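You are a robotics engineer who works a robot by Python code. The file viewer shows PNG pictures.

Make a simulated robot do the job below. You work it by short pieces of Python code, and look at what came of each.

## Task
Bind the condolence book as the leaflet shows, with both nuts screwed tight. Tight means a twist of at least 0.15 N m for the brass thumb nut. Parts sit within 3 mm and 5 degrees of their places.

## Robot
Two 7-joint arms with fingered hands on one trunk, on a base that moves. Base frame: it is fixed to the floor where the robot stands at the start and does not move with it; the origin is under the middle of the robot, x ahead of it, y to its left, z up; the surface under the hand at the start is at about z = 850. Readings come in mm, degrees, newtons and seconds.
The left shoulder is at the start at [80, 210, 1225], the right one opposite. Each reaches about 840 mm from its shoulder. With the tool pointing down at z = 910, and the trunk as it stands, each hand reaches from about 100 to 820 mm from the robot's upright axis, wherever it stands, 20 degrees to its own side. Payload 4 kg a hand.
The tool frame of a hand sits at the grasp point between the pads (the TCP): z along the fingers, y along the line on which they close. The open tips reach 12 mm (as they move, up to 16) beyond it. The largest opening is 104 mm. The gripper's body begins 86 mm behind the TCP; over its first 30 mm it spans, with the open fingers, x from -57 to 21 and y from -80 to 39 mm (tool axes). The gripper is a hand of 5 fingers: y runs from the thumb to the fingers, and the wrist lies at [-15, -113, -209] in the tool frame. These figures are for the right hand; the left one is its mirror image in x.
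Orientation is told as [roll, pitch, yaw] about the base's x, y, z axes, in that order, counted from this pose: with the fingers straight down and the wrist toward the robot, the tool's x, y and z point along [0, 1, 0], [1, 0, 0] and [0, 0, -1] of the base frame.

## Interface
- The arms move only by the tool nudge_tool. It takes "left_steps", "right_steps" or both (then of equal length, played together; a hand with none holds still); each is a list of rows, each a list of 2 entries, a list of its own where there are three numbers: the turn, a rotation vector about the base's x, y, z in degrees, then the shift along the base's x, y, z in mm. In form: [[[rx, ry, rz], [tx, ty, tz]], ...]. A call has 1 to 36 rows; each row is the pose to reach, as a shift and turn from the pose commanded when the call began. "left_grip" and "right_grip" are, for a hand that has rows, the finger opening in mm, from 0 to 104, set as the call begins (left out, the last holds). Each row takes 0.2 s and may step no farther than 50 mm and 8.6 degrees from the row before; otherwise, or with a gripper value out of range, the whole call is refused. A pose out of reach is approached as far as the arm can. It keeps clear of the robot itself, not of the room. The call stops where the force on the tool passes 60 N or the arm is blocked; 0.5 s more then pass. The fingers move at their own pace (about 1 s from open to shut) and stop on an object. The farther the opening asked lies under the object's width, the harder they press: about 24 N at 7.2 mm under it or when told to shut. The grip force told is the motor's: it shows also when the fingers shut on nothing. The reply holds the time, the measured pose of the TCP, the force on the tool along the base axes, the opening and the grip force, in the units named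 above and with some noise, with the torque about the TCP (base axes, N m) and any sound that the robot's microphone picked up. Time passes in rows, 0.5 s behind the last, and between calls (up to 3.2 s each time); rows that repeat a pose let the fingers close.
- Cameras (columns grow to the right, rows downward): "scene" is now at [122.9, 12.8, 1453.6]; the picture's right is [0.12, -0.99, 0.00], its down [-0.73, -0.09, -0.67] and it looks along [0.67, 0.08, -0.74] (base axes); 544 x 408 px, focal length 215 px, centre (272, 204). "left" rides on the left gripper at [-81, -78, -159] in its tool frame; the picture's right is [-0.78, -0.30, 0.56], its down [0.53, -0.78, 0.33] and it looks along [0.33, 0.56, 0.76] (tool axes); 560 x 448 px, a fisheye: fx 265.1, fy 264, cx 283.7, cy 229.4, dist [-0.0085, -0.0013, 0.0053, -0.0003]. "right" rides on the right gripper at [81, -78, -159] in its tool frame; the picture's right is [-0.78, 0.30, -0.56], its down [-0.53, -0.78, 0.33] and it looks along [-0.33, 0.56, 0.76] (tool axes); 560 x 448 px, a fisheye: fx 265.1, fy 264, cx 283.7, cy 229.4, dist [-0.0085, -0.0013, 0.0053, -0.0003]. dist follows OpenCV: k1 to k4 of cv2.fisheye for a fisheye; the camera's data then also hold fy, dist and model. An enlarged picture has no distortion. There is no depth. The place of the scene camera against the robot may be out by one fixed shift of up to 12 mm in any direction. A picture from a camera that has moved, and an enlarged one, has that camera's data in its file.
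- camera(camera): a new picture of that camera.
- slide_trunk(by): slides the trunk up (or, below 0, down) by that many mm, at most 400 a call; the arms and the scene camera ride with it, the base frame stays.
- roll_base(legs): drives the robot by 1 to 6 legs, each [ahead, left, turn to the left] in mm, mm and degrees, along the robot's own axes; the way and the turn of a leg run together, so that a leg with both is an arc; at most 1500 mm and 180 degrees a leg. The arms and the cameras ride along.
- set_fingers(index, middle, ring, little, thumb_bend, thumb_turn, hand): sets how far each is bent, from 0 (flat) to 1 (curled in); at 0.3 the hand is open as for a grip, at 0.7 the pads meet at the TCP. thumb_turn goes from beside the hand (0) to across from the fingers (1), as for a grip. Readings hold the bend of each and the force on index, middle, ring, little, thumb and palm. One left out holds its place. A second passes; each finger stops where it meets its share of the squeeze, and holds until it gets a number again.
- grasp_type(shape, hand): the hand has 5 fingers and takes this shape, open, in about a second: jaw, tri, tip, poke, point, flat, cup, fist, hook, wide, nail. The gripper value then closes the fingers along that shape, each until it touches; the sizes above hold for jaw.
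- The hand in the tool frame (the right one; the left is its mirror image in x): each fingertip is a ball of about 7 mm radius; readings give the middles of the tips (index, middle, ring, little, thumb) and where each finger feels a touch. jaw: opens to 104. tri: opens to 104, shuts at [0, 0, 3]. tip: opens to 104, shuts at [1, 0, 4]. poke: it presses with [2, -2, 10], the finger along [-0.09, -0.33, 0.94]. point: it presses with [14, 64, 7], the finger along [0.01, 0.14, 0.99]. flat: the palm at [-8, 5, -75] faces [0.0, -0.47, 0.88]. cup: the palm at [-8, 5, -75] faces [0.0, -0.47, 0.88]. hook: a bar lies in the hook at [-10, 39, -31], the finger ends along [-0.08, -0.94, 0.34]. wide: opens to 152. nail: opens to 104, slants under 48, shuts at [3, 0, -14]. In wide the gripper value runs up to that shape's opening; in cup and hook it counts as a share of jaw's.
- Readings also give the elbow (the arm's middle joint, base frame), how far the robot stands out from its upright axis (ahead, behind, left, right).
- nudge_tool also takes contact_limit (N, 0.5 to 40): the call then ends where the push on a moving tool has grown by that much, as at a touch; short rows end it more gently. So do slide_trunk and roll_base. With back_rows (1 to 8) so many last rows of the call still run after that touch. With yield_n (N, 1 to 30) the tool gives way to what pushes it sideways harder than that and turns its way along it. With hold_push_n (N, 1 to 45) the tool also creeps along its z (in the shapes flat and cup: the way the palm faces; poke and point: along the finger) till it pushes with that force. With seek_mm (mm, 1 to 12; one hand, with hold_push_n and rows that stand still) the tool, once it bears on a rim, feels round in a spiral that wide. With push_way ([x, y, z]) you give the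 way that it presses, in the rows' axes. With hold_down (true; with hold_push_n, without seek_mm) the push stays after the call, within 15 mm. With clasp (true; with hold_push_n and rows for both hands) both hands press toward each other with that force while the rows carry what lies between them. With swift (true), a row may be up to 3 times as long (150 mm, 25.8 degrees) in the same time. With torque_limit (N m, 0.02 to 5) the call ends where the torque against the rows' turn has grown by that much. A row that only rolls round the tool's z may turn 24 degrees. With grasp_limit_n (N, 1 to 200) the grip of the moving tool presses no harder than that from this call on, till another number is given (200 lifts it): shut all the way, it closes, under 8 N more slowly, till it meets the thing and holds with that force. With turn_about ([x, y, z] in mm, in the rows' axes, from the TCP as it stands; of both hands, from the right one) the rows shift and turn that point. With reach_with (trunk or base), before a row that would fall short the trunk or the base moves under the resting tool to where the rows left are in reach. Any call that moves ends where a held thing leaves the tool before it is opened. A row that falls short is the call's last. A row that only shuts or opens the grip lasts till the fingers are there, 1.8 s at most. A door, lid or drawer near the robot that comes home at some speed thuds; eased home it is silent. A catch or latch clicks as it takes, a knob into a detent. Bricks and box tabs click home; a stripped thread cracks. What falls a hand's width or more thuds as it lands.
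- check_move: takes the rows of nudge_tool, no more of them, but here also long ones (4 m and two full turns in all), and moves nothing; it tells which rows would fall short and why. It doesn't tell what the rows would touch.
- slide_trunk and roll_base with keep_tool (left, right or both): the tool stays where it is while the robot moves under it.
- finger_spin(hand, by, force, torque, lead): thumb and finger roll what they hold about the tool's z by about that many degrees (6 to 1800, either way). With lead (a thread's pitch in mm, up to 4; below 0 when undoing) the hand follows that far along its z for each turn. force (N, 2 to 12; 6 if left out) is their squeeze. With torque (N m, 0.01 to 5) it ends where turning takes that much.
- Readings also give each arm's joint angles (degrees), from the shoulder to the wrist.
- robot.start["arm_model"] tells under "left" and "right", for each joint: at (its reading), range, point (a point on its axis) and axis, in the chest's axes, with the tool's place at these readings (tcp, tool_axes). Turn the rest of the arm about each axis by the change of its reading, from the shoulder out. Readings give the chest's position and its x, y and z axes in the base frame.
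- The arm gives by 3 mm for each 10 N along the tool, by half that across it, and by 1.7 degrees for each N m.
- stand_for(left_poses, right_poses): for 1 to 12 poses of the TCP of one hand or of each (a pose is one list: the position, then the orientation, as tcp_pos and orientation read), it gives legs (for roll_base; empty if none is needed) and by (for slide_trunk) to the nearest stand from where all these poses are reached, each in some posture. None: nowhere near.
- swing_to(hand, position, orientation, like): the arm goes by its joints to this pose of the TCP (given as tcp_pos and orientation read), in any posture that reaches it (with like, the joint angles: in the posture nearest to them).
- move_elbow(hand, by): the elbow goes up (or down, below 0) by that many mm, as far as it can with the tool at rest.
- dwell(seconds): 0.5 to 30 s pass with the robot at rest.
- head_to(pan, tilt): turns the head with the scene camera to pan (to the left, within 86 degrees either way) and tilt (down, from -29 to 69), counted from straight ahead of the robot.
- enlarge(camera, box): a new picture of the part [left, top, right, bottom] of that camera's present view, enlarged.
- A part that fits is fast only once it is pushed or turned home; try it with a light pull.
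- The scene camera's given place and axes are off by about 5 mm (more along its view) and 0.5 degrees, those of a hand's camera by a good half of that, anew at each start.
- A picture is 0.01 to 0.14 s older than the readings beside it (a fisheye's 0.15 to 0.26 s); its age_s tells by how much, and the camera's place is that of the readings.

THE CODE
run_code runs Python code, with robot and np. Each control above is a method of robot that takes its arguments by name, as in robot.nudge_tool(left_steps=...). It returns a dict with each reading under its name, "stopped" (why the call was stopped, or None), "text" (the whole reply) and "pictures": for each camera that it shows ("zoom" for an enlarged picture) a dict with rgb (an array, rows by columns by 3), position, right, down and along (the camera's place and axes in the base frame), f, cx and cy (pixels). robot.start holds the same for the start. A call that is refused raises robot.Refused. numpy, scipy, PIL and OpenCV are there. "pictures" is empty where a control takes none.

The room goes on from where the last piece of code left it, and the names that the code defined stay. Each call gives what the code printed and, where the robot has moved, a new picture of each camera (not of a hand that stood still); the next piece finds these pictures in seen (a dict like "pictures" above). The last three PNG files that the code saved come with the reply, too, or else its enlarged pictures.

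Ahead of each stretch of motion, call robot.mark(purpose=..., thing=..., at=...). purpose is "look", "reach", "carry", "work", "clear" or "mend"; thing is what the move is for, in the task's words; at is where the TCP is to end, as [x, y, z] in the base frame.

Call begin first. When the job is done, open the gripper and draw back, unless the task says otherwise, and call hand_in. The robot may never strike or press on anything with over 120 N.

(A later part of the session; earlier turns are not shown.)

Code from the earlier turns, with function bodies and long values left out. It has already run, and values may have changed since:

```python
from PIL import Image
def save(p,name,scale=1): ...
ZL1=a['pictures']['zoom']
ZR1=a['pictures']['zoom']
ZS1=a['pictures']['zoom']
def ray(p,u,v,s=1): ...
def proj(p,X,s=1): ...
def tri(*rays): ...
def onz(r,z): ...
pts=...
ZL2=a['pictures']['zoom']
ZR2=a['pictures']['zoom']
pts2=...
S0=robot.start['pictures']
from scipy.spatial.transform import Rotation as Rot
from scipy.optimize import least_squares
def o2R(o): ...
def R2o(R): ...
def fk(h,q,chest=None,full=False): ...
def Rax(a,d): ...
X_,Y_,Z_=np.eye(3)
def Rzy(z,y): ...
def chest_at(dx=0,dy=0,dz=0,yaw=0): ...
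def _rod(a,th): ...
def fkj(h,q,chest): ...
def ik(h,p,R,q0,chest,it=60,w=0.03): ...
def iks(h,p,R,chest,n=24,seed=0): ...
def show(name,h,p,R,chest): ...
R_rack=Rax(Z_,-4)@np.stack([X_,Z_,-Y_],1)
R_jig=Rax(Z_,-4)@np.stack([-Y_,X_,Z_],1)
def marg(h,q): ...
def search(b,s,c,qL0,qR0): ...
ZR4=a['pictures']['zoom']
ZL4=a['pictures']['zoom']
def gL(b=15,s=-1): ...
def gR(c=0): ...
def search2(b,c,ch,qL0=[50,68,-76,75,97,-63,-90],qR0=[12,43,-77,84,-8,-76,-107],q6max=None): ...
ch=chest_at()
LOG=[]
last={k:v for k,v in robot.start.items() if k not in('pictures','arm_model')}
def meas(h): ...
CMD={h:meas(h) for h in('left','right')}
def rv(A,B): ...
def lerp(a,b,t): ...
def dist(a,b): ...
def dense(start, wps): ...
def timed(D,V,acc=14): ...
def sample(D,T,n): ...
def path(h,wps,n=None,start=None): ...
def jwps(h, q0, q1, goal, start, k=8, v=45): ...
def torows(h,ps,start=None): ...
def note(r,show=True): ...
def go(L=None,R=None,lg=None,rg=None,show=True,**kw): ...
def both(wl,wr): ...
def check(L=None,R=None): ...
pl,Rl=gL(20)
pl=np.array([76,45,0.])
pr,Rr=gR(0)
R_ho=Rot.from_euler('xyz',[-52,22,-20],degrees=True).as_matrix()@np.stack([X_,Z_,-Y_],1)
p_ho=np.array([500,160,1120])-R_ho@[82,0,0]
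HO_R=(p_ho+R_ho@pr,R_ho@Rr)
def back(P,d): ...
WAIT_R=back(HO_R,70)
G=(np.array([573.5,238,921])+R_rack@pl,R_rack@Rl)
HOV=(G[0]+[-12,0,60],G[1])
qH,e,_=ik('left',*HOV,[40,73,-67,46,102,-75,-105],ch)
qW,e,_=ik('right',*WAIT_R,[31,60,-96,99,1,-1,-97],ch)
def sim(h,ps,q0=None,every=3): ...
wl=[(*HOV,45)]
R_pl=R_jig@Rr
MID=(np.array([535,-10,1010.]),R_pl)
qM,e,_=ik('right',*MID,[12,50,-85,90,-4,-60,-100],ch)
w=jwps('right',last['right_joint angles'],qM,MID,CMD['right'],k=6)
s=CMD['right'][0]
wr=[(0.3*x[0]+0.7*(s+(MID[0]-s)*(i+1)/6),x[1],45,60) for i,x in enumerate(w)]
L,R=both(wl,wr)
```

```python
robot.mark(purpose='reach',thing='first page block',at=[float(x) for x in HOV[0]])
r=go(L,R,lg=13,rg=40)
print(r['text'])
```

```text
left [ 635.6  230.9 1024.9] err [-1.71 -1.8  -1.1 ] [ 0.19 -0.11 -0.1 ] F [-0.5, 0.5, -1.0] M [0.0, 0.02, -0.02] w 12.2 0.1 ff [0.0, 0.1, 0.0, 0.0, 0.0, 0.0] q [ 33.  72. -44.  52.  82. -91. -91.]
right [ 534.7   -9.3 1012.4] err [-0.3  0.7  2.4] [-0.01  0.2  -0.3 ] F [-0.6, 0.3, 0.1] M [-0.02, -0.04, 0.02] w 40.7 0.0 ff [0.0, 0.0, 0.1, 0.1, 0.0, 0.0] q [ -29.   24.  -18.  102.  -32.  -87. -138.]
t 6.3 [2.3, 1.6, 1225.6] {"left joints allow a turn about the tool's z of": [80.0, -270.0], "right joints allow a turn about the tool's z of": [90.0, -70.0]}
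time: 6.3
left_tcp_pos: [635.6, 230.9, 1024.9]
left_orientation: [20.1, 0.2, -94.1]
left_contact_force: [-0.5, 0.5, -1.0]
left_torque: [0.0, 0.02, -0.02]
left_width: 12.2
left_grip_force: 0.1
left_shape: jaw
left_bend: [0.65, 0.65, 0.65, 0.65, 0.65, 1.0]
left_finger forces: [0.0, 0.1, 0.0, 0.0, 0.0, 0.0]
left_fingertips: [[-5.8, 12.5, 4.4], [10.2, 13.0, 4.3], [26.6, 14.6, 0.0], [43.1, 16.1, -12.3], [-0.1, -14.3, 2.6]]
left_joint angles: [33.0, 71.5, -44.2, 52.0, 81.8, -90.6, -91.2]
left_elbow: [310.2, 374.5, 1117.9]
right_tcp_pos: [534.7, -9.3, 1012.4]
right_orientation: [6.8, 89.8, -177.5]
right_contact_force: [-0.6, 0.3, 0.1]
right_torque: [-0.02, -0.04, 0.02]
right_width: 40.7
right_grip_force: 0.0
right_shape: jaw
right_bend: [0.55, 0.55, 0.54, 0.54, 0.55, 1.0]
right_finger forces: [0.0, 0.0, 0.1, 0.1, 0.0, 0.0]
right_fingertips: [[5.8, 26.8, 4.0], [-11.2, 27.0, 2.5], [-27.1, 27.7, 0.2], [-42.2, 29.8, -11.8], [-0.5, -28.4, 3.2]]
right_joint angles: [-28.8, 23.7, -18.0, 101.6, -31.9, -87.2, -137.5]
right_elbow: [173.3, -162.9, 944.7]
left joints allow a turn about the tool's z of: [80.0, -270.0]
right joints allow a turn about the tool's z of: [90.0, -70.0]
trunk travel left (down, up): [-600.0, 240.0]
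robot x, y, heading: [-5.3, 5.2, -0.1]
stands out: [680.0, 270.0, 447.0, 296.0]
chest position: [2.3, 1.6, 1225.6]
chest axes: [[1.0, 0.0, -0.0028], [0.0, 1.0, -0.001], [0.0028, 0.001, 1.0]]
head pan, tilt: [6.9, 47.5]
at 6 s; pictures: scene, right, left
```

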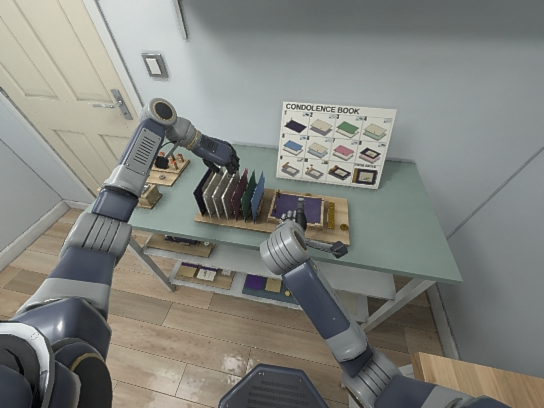

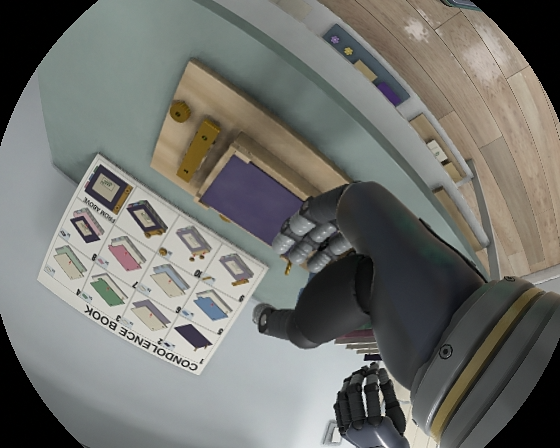

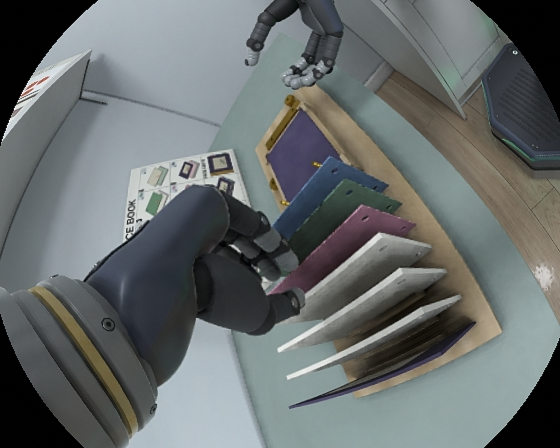

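```python
VIEW={}
def view(cam):
    VIEW[cam]=robot.camera(camera=cam)['pictures'][cam];return VIEW[cam]
def zoom(cam,X,half,name=None,s=1.8):
    p=view(cam);uv=proj(p,X);c=(uv.min(0)+uv.max(0))/2
    H,W=p['rgb'].shape[:2];hx=half;hy=half if cam!='scene' else half*.75
    b=[max(0,c[0]-hx),max(0,c[1]-hy),min(W,c[0]+hx),min(H,c[1]+hy)]
    z=robot.enlarge(camera=cam,box=[int(round(x)) for x in b])['pictures']['zoom'];z['cam']=cam;z['t']=last['time']
    if cam!='scene': z['tcp']=meas(cam)
    if name: save(z,name,s)
    return z
a=robot.enlarge(camera='right',box=[45,145,195,295])['pictures']['zoom']; save(np.ascontiguousarray(a['rgb'][::-1,::-1]),'a.png',1.8)
ZL5=zoom('left',[[650,238,980]],125,'b.png')
ZS5=zoom('scene',[[640,-30,890]],48,'c.png')
for c in('left','right'):
    p=view(c);t,R=meas(c);print(R.T@(p['position']-t),(R.T@np.stack([p['right'],p['down'],p['along']],1)).T*100)
print(view('scene')['position'],view('scene')['along']*100,S0['scene']['along']*100)
```

```text
[ -79.52  -80.02 -162.23] [[-77.71 -29.47  55.59]
 [ 53.31 -77.79  33.27]
 [ 33.44  55.49  76.18]]
[  81.15  -76.21 -161.54] [[-77.43  29.65 -55.91]
 [-53.67 -77.57  33.19]
 [-33.52  55.71  75.98]]
[ 123.1   12.3 1453.6] [ 66.81   8.08 -73.96] [ 66.83   8.05 -73.96]
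at 6 s; pictures: a.png, b.png, c.png
```

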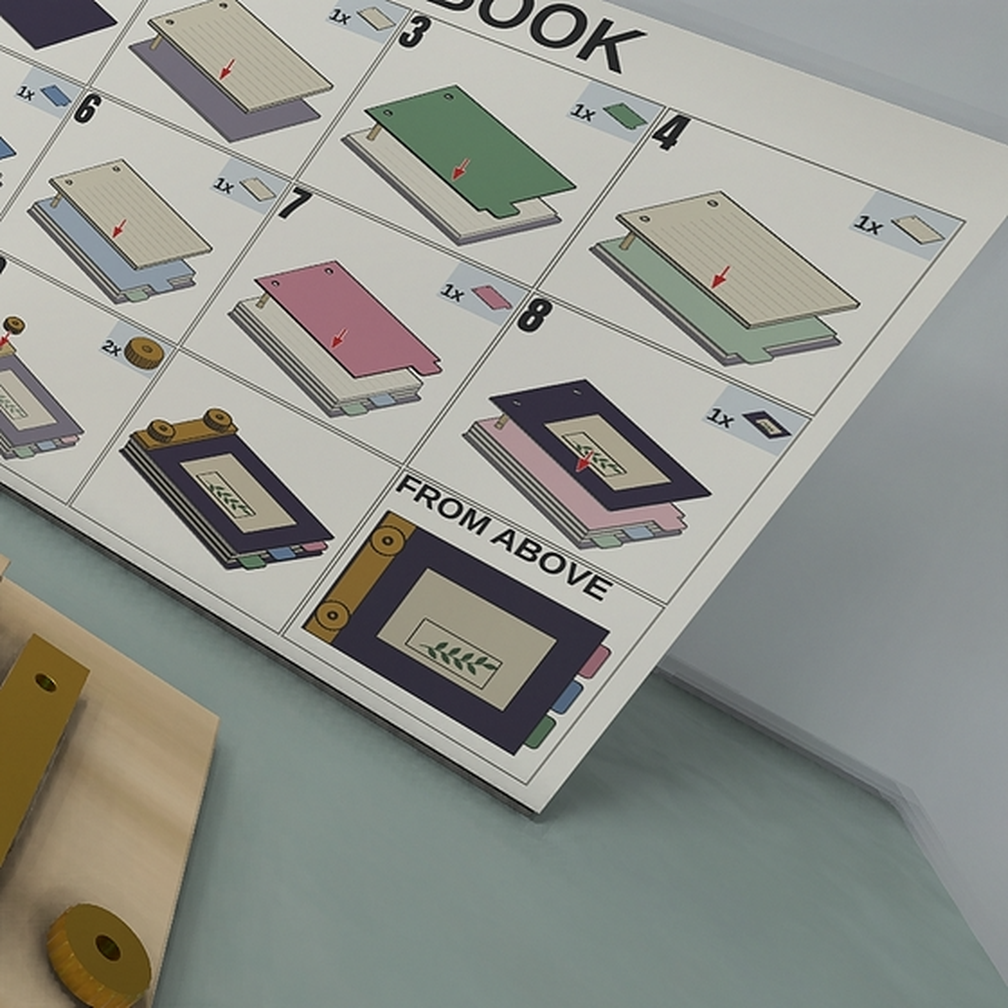

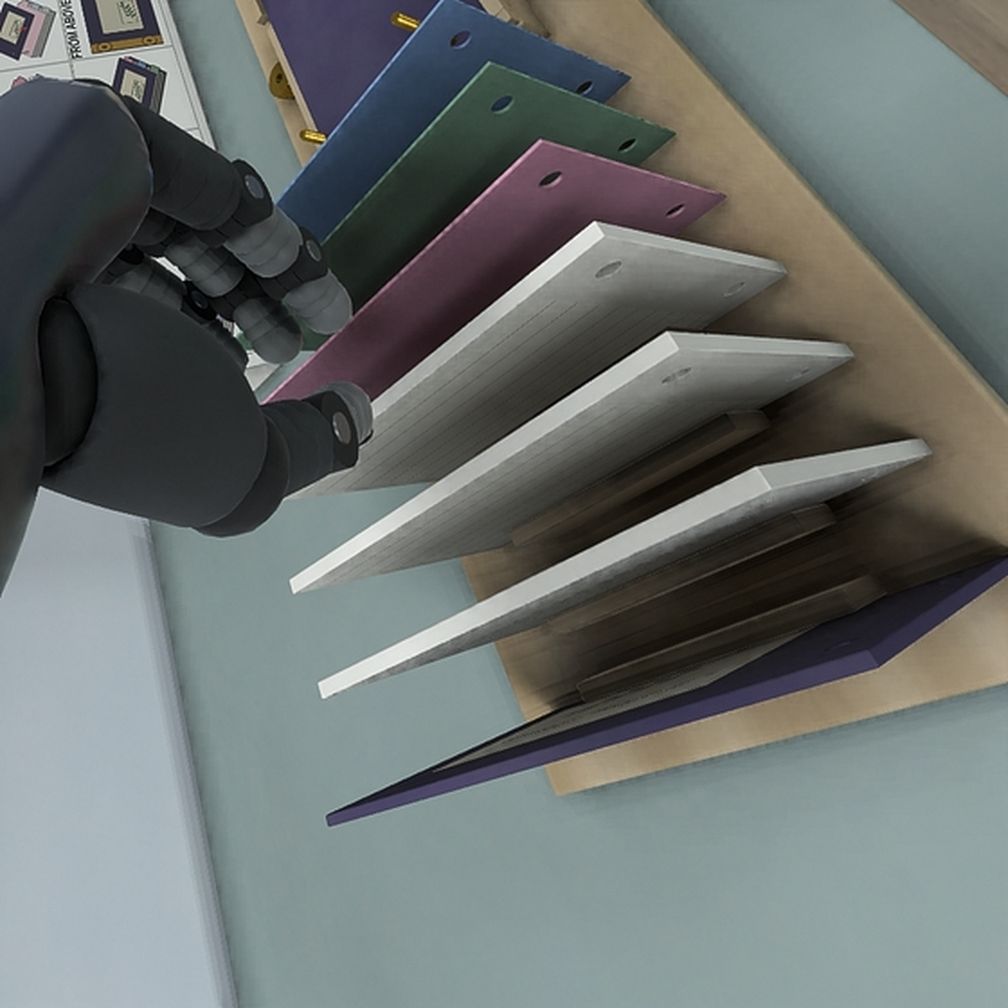

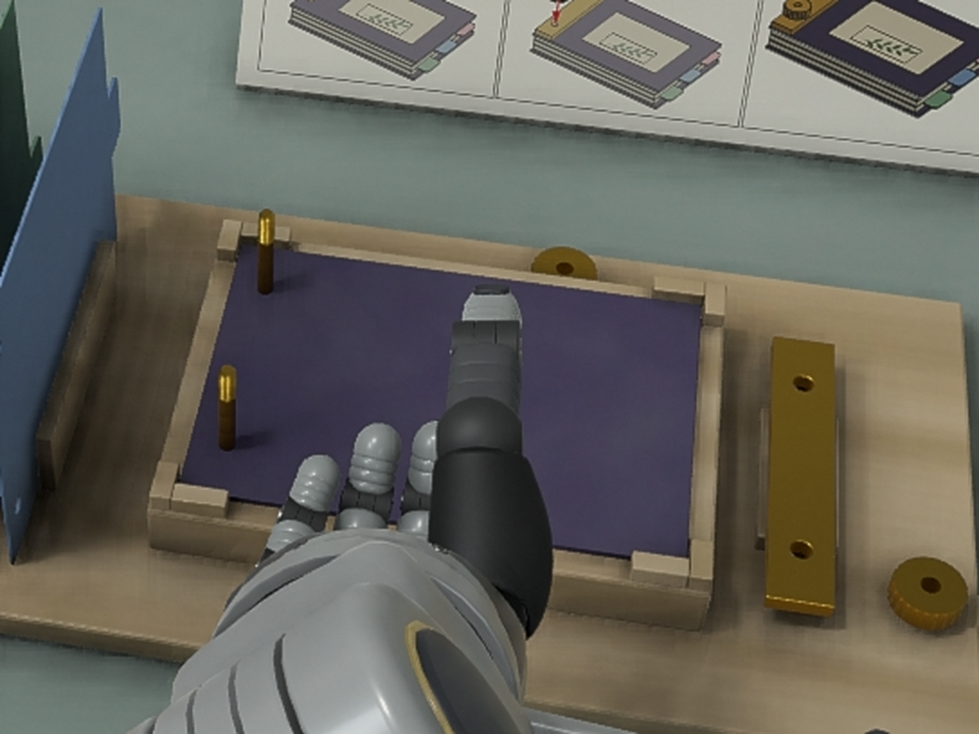

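```python
def camR(p): 
    M=np.stack([p['right'],p['down'],p['along']],1);U,_,Vt=np.linalg.svd(M);return U@Vt
MR={'left':camR({'right':[-.7765,-.2965,.556],'down':[.5345,-.7775,.3315],'along':[.334,.5545,.762]})}
MR['right']=camR({'right':[-.7765,.2965,-.556],'down':[-.5345,-.7775,.3315],'along':[-.334,.5545,.762]})
MP={'left':np.array([-81,-78,-159.]),'right':np.array([81,-78,-159.])}
def tcpcam(h,p):
    R=camR(p)@MR[h].T;return np.array(p['position'])-R@MP[h],R
for h in('left','right'):
    a=tcpcam(h,S0[h]);b=tcpcam(h,view(h))
    s=(np.array(robot.start[h+'_tcp_pos']),o2R(robot.start[h+'_orientation']))
    print(h,'cam-read start',a[0]-s[0],rv(a[1],s[1]),'cam-cmd now',b[0]-CMD[h][0],rv(b[1],CMD[h][1]),'read-cmd',meas(h)[0]-CMD[h][0],rv(meas(h)[1],CMD[h][1]))
    for rr in(robot.start,last):
        f=fk(h,rr[h+'_joint angles'],(np.array(rr['chest position']),np.array(rr['chest axes']).T));print('  fk-read',f[0]-rr[h+'_tcp_pos'])
ZL6=zoom('left',[[645,40,905]],50,'a.png')
ZR6=zoom('right',[[640,-125,880]],62,'b.png')
ZR7=zoom('right',[[670,30,905]],58,'c.png')
```

```text
left cam-read start [-0.26 -0.3  -0.13] [-0.08  0.08 -0.07] cam-cmd now [-1.28  0.12  2.5 ] [ 0.11 -0.07 -0.04] read-cmd [-1.71 -1.8  -1.1 ] [ 0.19 -0.11 -0.1 ]
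  fk-read [-3.24 -0.86  2.3 ]
  fk-read [-3.04 -0.24  5.29]
right cam-read start [-0.99  1.18 -1.08] [-0.05 -0.11 -0.11] cam-cmd now [-3.26  1.09  0.07] [-0.1   0.35 -0.13] read-cmd [-0.3  0.7  2.4] [-0.01  0.2  -0.3 ]
  fk-read [-4.86 -1.08  2.74]
  fk-read [-4.84 -2.09  1.08]
at 6 s; pictures: a.png, b.png, c.png
```

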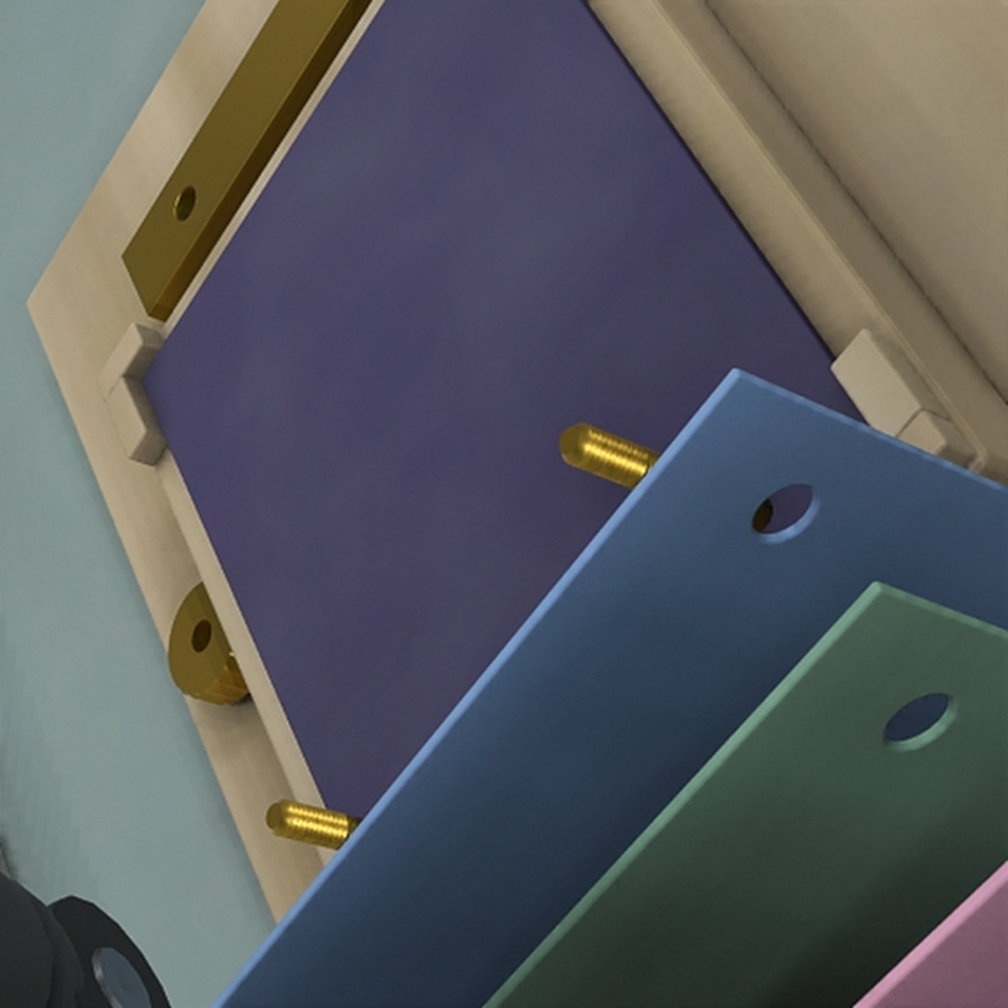

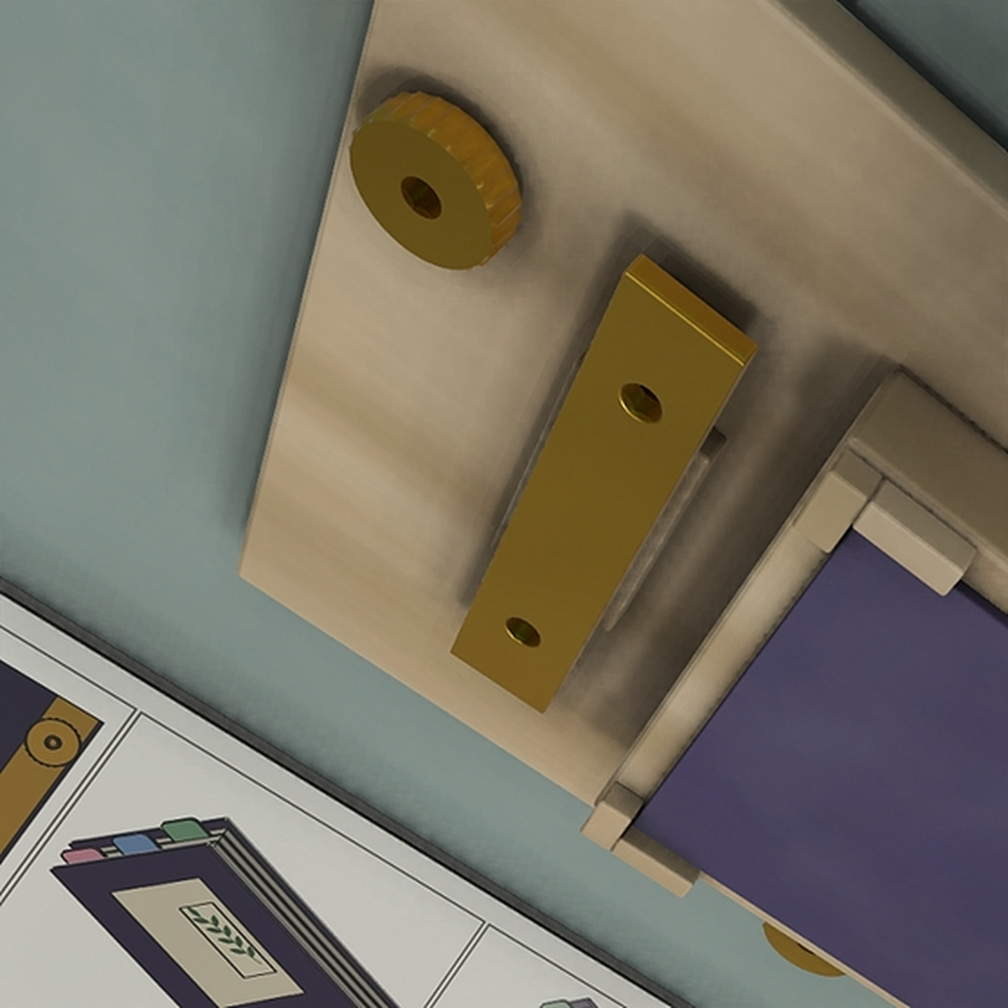

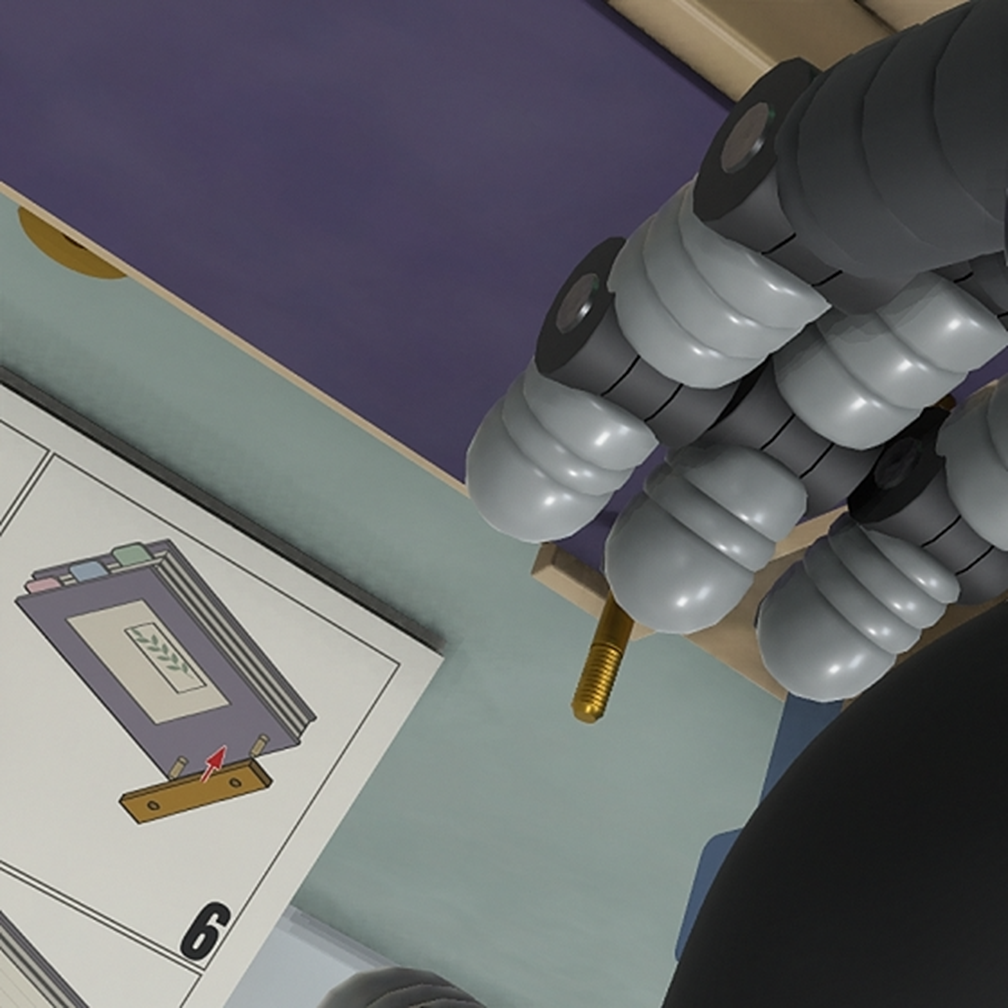

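```python
OBS=[]  # (view id, cam, picture, name, u, v)
def add(vid,cam,p,d,s=1.8):
    for k,uv in d.items(): OBS.append((vid,cam,p,k,(uv[0]+.5)/s-.5,(uv[1]+.5)/s-.5))
for k,(l,r_,s) in pts.items():
    if 'post' in k: continue
    add('L0','left',ZL1,{k:l});add('R0','right',ZR1,{k:r_});add('S0','scene',ZS1,{k:s})
nm={'strip hole far':'SHf','strip hole near':'SHn','strip c far right':'SFR','strip c far left':'SFL','strip c near right':'SNR','strip c near left':'SNL','nutR':'nutR','nutB':'nutB','board far right':'BFR','cover far right':'CFR'}
for k,n_ in nm.items():
    if n_!='nutB': add('L0','left',ZL2,{n_:pts2[k][0]})
    add('R0','right',ZR2,{n_:pts2[k][1]})
add('R0','right',ZR4,{'PN':(307,616),'PF':(582,316),'PNb':(272,692),'PFb':(536,401)})
add('L0','left',ZL4,{'PN':(438,607),'PF':(255,459),'nutB':(555,270),'PNb':(431,716),'PFb':(260,568)})
add('S1','scene',ZS5,{'PN':(228,369),'PF':(267,213),'SHf':(803,383),'SHn':(801,549),'SFL':(773,338),'SFR':(835,344),'SNL':(765,598),'SNR':(835,604),'nutR':(930,585),'nutB':(564,268),'BFR':(961,304),'CFR':(701,305),'PNb':(227,445),'PFb':(266,289)})
add('L1','left',ZL6,{'PN':(569,444),'PF':(274,816),'SHf':(184,203),'SFR':(122,257),'SFL':(152,316),'BFR':(27,302),'CFR':(141,381),'nutB':(201,636),'blue top near':(737,370),'green top near':(878,583)})
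add('L1','left',ZL5,{'p3 top near':(599,227),'p2 top near':(673,340),'p1 top near':(766,476),'cover top near':(874,660),'p2 top far':(293,587),'p1 top far':(321,690),'cover top far':(328,820),'pink top near':(541,141),'p3 bot near':(783,268),'p2 bot near':(851,349),'p1 bot near':(927,447),'pink bot near':(725,195),'green bot near':(676,132),'blue bot near':(631,76)})
add('R1','right',ZR6,{'nutR':(421,197),'SHn':(641,402),'SHf':(522,632),'SNR':(626,273),'SNL':(745,366),'SFR':(451,653),'SFL':(542,712),'BFR':(240,575),'CFR':(635,826)})
add('R1','right',ZR7,{'PF':(587,715)})
def corr(p,m,v=None):
    # picture data with mount error m (camera axes) and view error v (base axes)
    R=camR(p);q=dict(p);pos=np.array(p['position'])+R@m[:3];R=R@Rot.from_rotvec(m[3:],degrees=True).as_matrix()
    if v is not None: pos=pos+v[:3];R=Rot.from_rotvec(v[3:],degrees=True).as_matrix()@R
    q.update(position=pos,right=R[:,0],down=R[:,1],along=R[:,2]);return q
LM={};MNT={c:np.zeros(6) for c in('left','right','scene')};VE={}
def ba(sp=0.7,sr=0.08,verbose=True,sig=0.9):
    names=sorted({o[3] for o in OBS});vids=sorted({o[0] for o in OBS});cams=['left','right','scene']
    for n_ in names:
        if n_ not in LM: LM[n_]=tri(*[ray(corr(o[2],MNT[o[1]]),o[4],o[5]) for o in OBS if o[3]==n_])[0]
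    groups={}
    for o in OBS: groups.setdefault(id(o[2]),[]).append(o)
    x0=np.concatenate([MNT[c] for c in cams]+[VE.get(v,np.zeros(6)) for v in vids]+[LM[n_] for n_ in names])
    nv=len(vids);ix={n_:i for i,n_ in enumerate(names)}
    def res(x):
        M=dict(zip(cams,x[:18].reshape(3,6)));V=dict(zip(vids,x[18:18+6*nv].reshape(-1,6)));P=x[18+6*nv:].reshape(-1,3);r=[]
        for g in groups.values():
            q=corr(g[0][2],M[g[0][1]],V[g[0][0]]);r.append(((proj(q,P[[ix[o[3]] for o in g]])-[[o[4],o[5]] for o in g])/sig).ravel())
        for c in cams: r.append(M[c]/([2,2,2.5,.25,.25,.25] if c!='scene' else [9,9,10,.5,.5,.5]))
        for v in vids: r.append(V[v]/([sp]*3+[sr]*3))
        return np.concatenate(r)
    o=least_squares(res,x0,loss='soft_l1',f_scale=2.,max_nfev=25);x=o.x
    MNT.update(zip(cams,x[:18].reshape(3,6)));VE.update(zip(vids,x[18:18+6*nv].reshape(-1,6)));LM.update(zip(names,x[18+6*nv:].reshape(-1,3)))
    r=res(x)[:2*len(OBS)].reshape(-1,2)*sig;ol=[o_ for g in groups.values() for o_ in g]
    print('rms px',np.sqrt((r**2).mean()),'cost',o.cost,[(a[0],a[3],np.round(b,1)) for a,b in zip(ol,r) if np.abs(b).max()>2.2])
    if verbose:
        for c in cams:print(c,MNT[c])
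        for v in vids:print(v,VE[v])
ba()
for k in LM:print(k,LM[k])
print(np.linalg.norm(LM['PN']-LM['PF']),np.linalg.norm(LM['SHn']-LM['SHf']))
```

```text
rms px 0.5723669972330768 cost 56.88784589435977 [('L0', 'CFR', array([-4.1, -0.2]))]
left [ 0.92 -0.82  2.57  0.55  0.28  0.3 ]
right [ 1.    0.15  3.17 -0.31  0.09 -0.23]
scene [-3.62 -8.88 -1.95  0.23 -0.47  0.26]
L0 [-0.28  0.28  0.25 -0.01 -0.03 -0.  ]
L1 [-0.22 -0.43 -0.54  0.04  0.   -0.04]
R0 [ 0.02 -0.01  0.35 -0.04  0.03  0.02]
R1 [ 0.48  0.12 -0.12  0.03  0.   -0.01]
S0 [-0.16  0.    0.13 -0.01  0.   -0.  ]
S1 [ 0.19  0.02 -0.09  0.03 -0.01  0.01]
BFR [ 730.   -193.41  865.1 ]
CFR [693.67 -92.04 890.02]
PF [683.31  64.43 928.69]
PFb [684.41  64.41 889.39]
PN [609.07  69.68 927.98]
PNb [608.91  69.93 889.39]
SFL [ 691.82 -120.1   878.18]
SFR [ 690.37 -141.37  878.9 ]
SHf [ 669.79 -129.31  879.17]
SHn [ 594.84 -123.98  878.43]
SNL [ 575.14 -111.4   877.1 ]
SNR [ 574.13 -133.32  876.97]
blue bot near [568.5  138.27 865.49]
blue top far [726.86 128.22 978.64]
blue top near [568.17 140.16 978.24]
board corner [561.32 351.43 867.16]
cover bot near [581.42 328.53 865.49]
cover top far [747.09 315.65 985.14]
cover top near [580.53 328.48 985.24]
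green bot near [570.69 169.81 865.39]
green top far [729.37 159.93 978.62]
green top near [570.42 171.7  978.21]
nutB [719.64 -44.42 877.74]
nutR [ 586.9  -165.87  876.06]
p1 bot near [581.16 296.8  863.2 ]
p1 top far [739.6  284.65 978.73]
p1 top near [578.61 296.8  979.84]
p2 bot near [578.38 264.84 863.72]
p2 top far [737.79 253.14 978.17]
p2 top near [576.75 265.32 979.31]
p3 bot near [576.28 233.14 864.05]
p3 top far [734.75 221.35 978.57]
p3 top near [574.33 233.65 978.92]
pink bot near [573.22 201.26 865.24]
pink top near [573.11 203.39 978.47]
74.42566893044008 75.14108965531113
at 6 s; pictures: none, as the robot has not moved
```

```python
from PIL import ImageDraw
def cz(z,vid=None): return corr(z,MNT[z['cam']],VE.get(vid))
def overlay(z,name,pts=None,lines=None,circ=None,s=1.8,q=None):
    q=q or cz(z);im=Image.fromarray(z['rgb']);im=im.resize((int(im.width*s),int(im.height*s)),Image.LANCZOS);d=ImageDraw.Draw(im)
    for P in (pts if pts is not None else []):
        u,v=proj(q,P,s)[0];d.line([u-6,v,u+6,v],fill=(255,0,0));d.line([u,v-6,u,v+6],fill=(255,0,0))
    for Ls in (lines or []): d.line([tuple(x) for x in proj(q,np.array(Ls),s)],fill=(255,255,0))
    for c,rad in (circ or []):
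        n=c-q['position'];n/=np.linalg.norm(n);a=np.cross(n,[.3,.5,.8]);a/=np.linalg.norm(a);b=np.cross(n,a);t=np.linspace(0,2*np.pi,40)
        d.line([tuple(x) for x in proj(q,c+rad*(np.outer(np.cos(t),a)+np.outer(np.sin(t),b)),s)],fill=(0,255,0))
    im.save(name)
def tips(h,z=None):
    p,R=tcpcam(h,z or view(h));return p+np.array(last[h+'_fingertips'])@R.T
overlay(ZR7,'a.png',circ=[(c,7) for c in tips('right')])
z=zoom('left',tips('left')[[0,1,4]],50);overlay(z,'b.png',circ=[(c,7) for c in tips('left')])
z=zoom('right',tips('left')[[0,4]],45);overlay(z,'c.png',circ=[(c,7) for c in tips('left')])
```

```text
at 6 s; pictures: a.png, b.png, c.png
```

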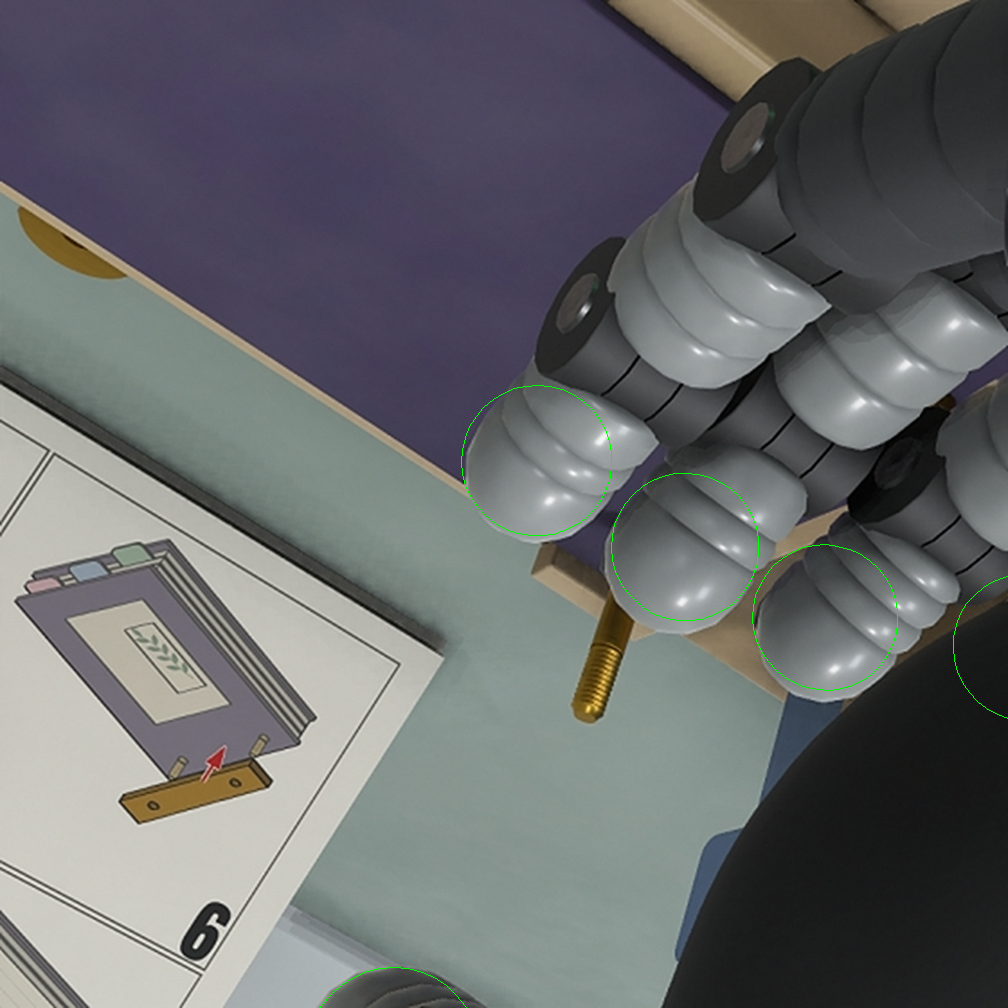

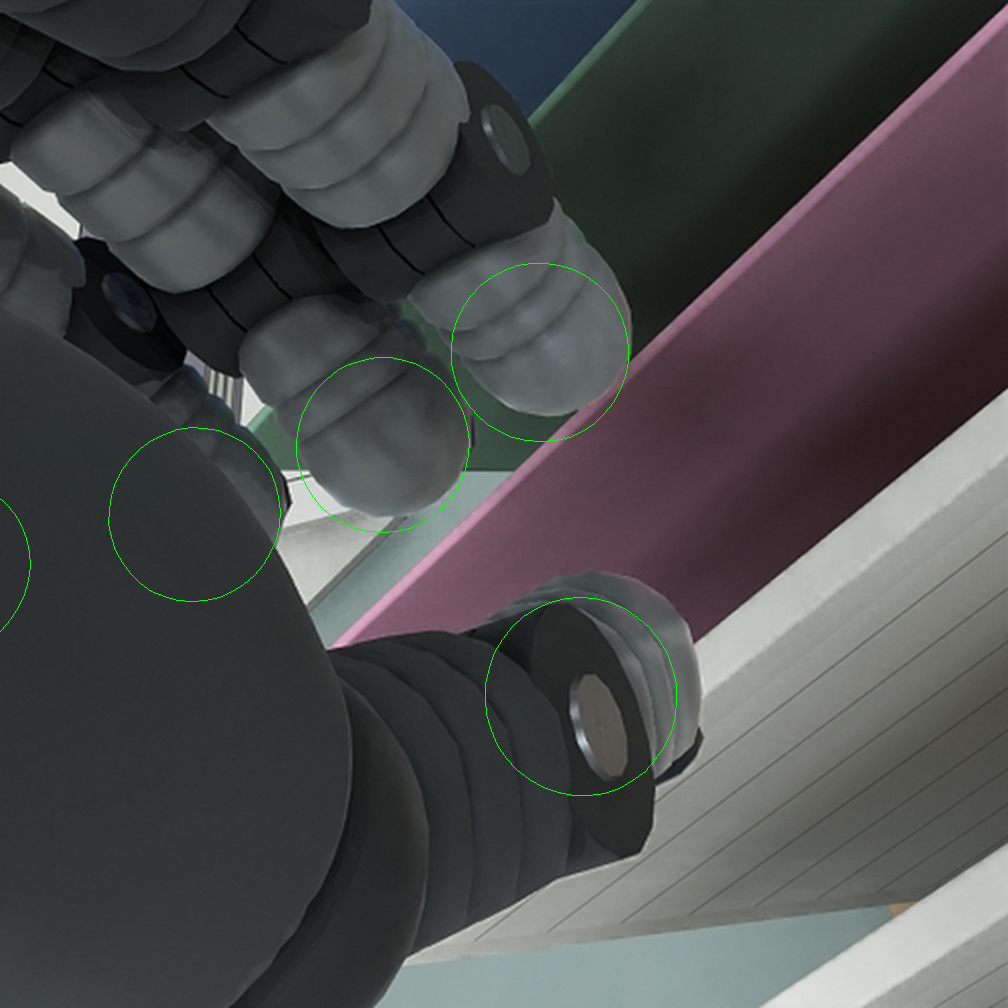

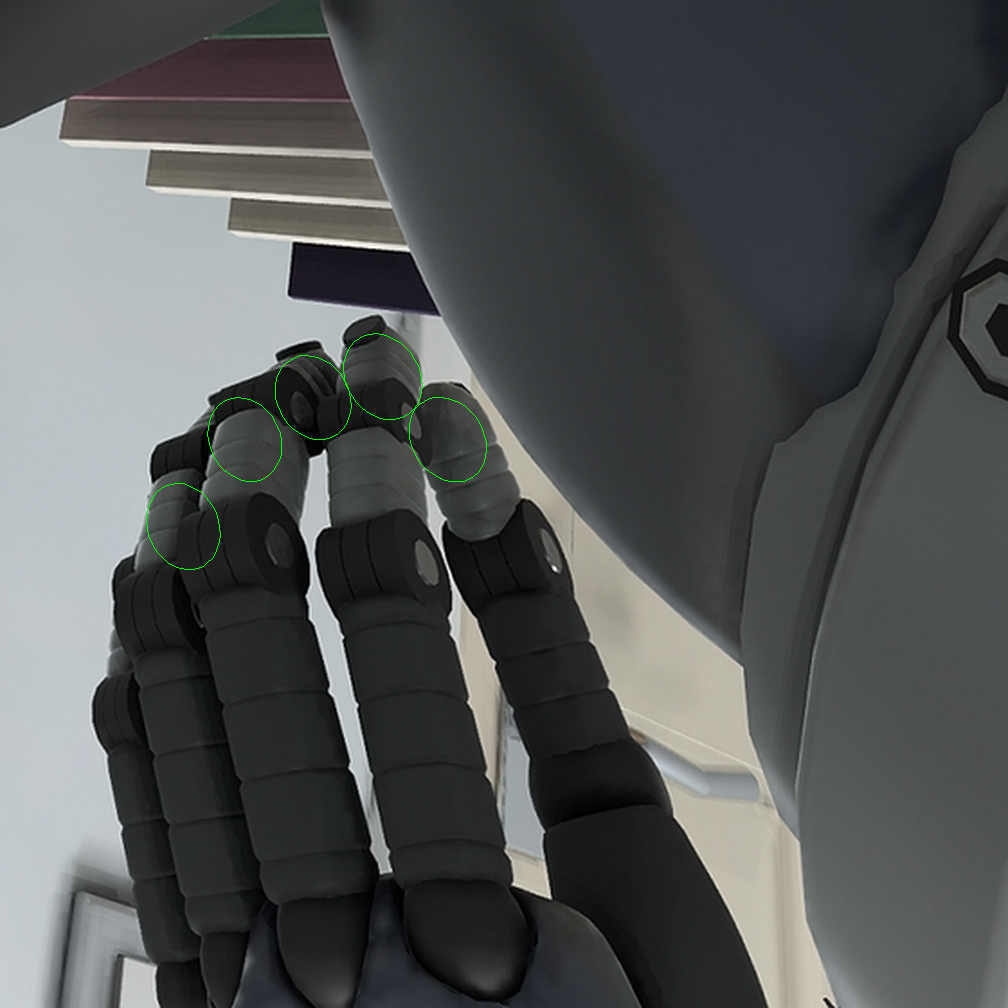

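```python
TOB=[]  # (cam view id, cam, pic, hand view id, hand pic, tip in tool, u, v, sigma mm)
zl=zoom('left',tips('left')[[0,1,4]],50);zr=zoom('right',tips('left')[[0,4]],45)
def addtip(vid,z,hvid,h,hp,tip,uv,sg=0.6,s=1.8): TOB.append((vid,z['cam'],z,hvid,h,hp,np.array(tip,float),(uv[0]+.5)/s-.5,(uv[1]+.5)/s-.5,sg))
ft=last['right_fingertips']
for i,uv in((0,(541,466)),(1,(679,559)),(2,(829,629))): addtip('R1',ZR7,'R1','right',ZR7,ft[i],uv)
ft=last['left_fingertips']
for i,uv in((0,(544,327)),(1,(382,429)),(4,(603,669))): addtip('L1',zl,'L1','left',zl,ft[i],uv)
for i,uv in((4,(452,425)),(0,(381,362))): addtip('R1',zr,'L1','left',zl,ft[i],uv,0.9)
def ba(sp=0.7,sr=0.08,verbose=True,sig=0.9):
    names=sorted({o[3] for o in OBS});vids=sorted({o[0] for o in OBS}|{o[0] for o in TOB}|{o[3] for o in TOB});cams=['left','right','scene']
    for n_ in names:
        if n_ not in LM: LM[n_]=tri(*[ray(corr(o[2],MNT[o[1]]),o[4],o[5]) for o in OBS if o[3]==n_])[0]
    groups={}
    for o in OBS: groups.setdefault(id(o[2]),[]).append(o)
    x0=np.concatenate([MNT[c] for c in cams]+[VE.get(v,np.zeros(6)) for v in vids]+[LM[n_] for n_ in names])
    nv=len(vids);ix={n_:i for i,n_ in enumerate(names)}
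    TP=[]
    for o in TOB: p,R=tcpcam(o[4],o[5]);TP.append(p+R@o[6]-o[5]['position'])
    def res(x):
        M=dict(zip(cams,x[:18].reshape(3,6)));V=dict(zip(vids,x[18:18+6*nv].reshape(-1,6)));P=x[18+6*nv:].reshape(-1,3);r=[];Q={}
        for g in groups.values():
            q=corr(g[0][2],M[g[0][1]],V[g[0][0]]);r.append(((proj(q,P[[ix[o[3]] for o in g]])-[[o[4],o[5]] for o in g])/sig).ravel())
        for o,tp in zip(TOB,TP):
            if id(o[2]) not in Q:Q[id(o[2])]=corr(o[2],M[o[1]],V[o[0]])
            q=Q[id(o[2])];v=V[o[3]];X=o[5]['position']+v[:3]+tp+np.cross(np.radians(v[3:]),tp)
            r.append((proj(q,X)[0]-[o[7],o[8]])*((X-q['position'])@q['along'])/q['f']/o[9])
        for c in cams: r.append(M[c]/([2,2,2.5,.3,.3,.3] if c!='scene' else [9,9,10,.5,.5,.5]))
        for v in vids: r.append(V[v]/([sp]*3+[sr]*3))
        return np.concatenate(r)
    o=least_squares(res,x0,loss='soft_l1',f_scale=2.,max_nfev=25);x=o.x
    MNT.update(zip(cams,x[:18].reshape(3,6)));VE.update(zip(vids,x[18:18+6*nv].reshape(-1,6)));LM.update(zip(names,x[18+6*nv:].reshape(-1,3)))
    ra=res(x);r=ra[:2*len(OBS)].reshape(-1,2)*sig;ol=[o_ for g in groups.values() for o_ in g]
    print('rms px',np.sqrt((r**2).mean()),'cost',o.cost,[(a[0],a[3],np.round(b,1)) for a,b in zip(ol,r) if np.abs(b).max()>2.2])
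    if verbose:
        print('tips',ra[2*len(OBS):2*len(OBS)+2*len(TOB)])
        for c in cams:print(c,MNT[c])
        for v in vids:print(v,VE[v])
ba()
for k in LM:print(k,LM[k])
print(np.linalg.norm(LM['PN']-LM['PF']),np.linalg.norm(LM['SHn']-LM['SHf']))
```

```text
rms px 0.5720683740723527 cost 62.90799707021343 [('L0', 'CFR', array([-4.1, -0.2]))]
tips [-0.51  0.48  1.   -0.7  -0.72 -0.7   0.48  0.86  1.27 -0.37 -1.71  0.57 -0.85  0.52  0.57  0.57]
left [0.35 0.55 1.45 0.57 0.26 0.31]
right [ 0.83 -0.97  2.31 -0.39  0.12 -0.25]
scene [-3.85 -8.73 -4.27  0.24 -0.47  0.26]
L0 [ 0.3   0.42  0.24 -0.01 -0.06  0.01]
L1 [-0.73 -0.51 -1.18  0.04  0.02 -0.05]
R0 [-0.14 -0.25  0.45 -0.05  0.03  0.03]
R1 [ 0.51  0.3   0.19  0.07 -0.01 -0.01]
S0 [-0.14 -0.01  0.11 -0.02  0.   -0.01]
S1 [ 0.16  0.03 -0.06  0.03 -0.01  0.01]
BFR [ 730.62 -193.99  864.57]
CFR [694.24 -92.31 889.53]
PF [683.84  64.79 928.42]
PFb [684.97  64.71 888.87]
PN [609.4   70.04 927.57]
PNb [609.24  70.28 888.83]
SFL [ 692.38 -120.47  877.64]
SFR [ 690.91 -141.82  878.36]
SHf [ 670.27 -129.73  878.6 ]
SHn [ 595.15 -124.46  877.67]
SNL [ 575.37 -111.84  876.3 ]
SNR [ 574.36 -133.86  876.16]
blue bot near [568.74 138.82 864.69]
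blue top far [727.63 128.71 978.44]
blue top near [568.42 140.69 977.86]
board corner [561.77 353.   865.97]
cover bot near [581.92 329.95 864.36]
cover top far [748.23 316.89 984.73]
cover top near [580.98 329.86 984.7 ]
green bot near [570.96 170.49 864.57]
green top far [730.18 160.54 978.39]
green top near [570.7  172.37 977.82]
nutB [720.32 -44.51 877.19]
nutR [ 587.17 -166.54  875.27]
p1 bot near [581.55 298.   862.27]
p1 top far [740.65 285.76 978.33]
p1 top near [579.01 298.02 979.35]
p2 bot near [578.72 265.91 862.83]
p2 top far [738.78 254.12 977.81]
p2 top near [577.11 266.41 978.87]
p3 bot near [576.61 234.08 863.19]
p3 top far [735.68 222.2  978.28]
p3 top near [574.64 234.59 978.51]
pink bot near [573.51 202.07 864.41]
pink top near [573.39 204.2  978.08]
74.62414415540705 75.31197779751244
at 6 s; pictures: 056_zoom.png, 059_zoom.png
```

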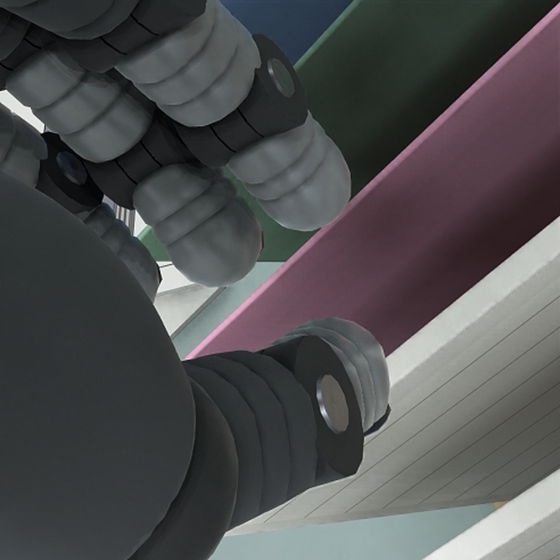

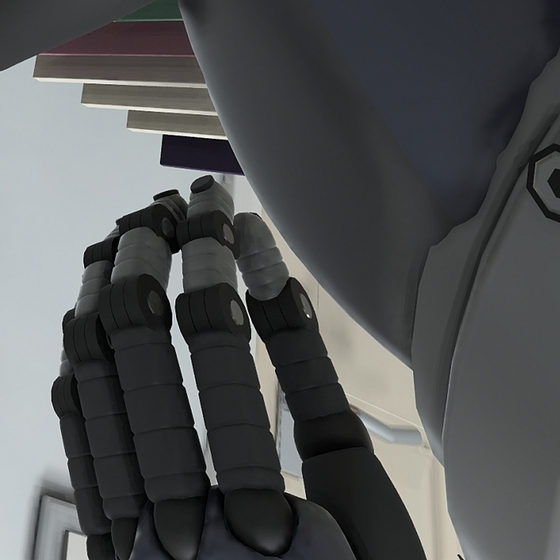

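```python
qL=cz(zl,'L1');qR=cz(zr,'R1');qL5=cz(ZL5,'L1');p,R=tcpcam('left',zl);p=p+VE['L1'][:3]
for k,(a,b) in {'idx DIP':(ray(qL,503,138,1.8),ray(qR,411,420,1.8)),'idx PIP':(ray(qL5,255,188,1.8),ray(qR,427,563,1.8)),'th IP':(ray(qL,600,727,1.8),ray(qR,552,552,1.8)),'mid DIP':(ray(qL,130,300,1.8),ray(qR,302,407,1.8))}.items():
    X,e=tri(a,b);print(k,R.T@(X-p),e)
z=zoom('left',tips('right')[[0,1,4]],50,'a.png')
```

```text
idx DIP [-14.65  21.04  -9.44] [0.0, 0.0]
idx PIP [-16.96  28.49 -33.4 ] [0.3, 0.3]
th IP [ -9.3  -25.38 -16.97] [0.2, 0.2]
mid DIP [13.23 23.83 -8.1 ] [8.2, 8.2]
at 6 s; pictures: a.png
```

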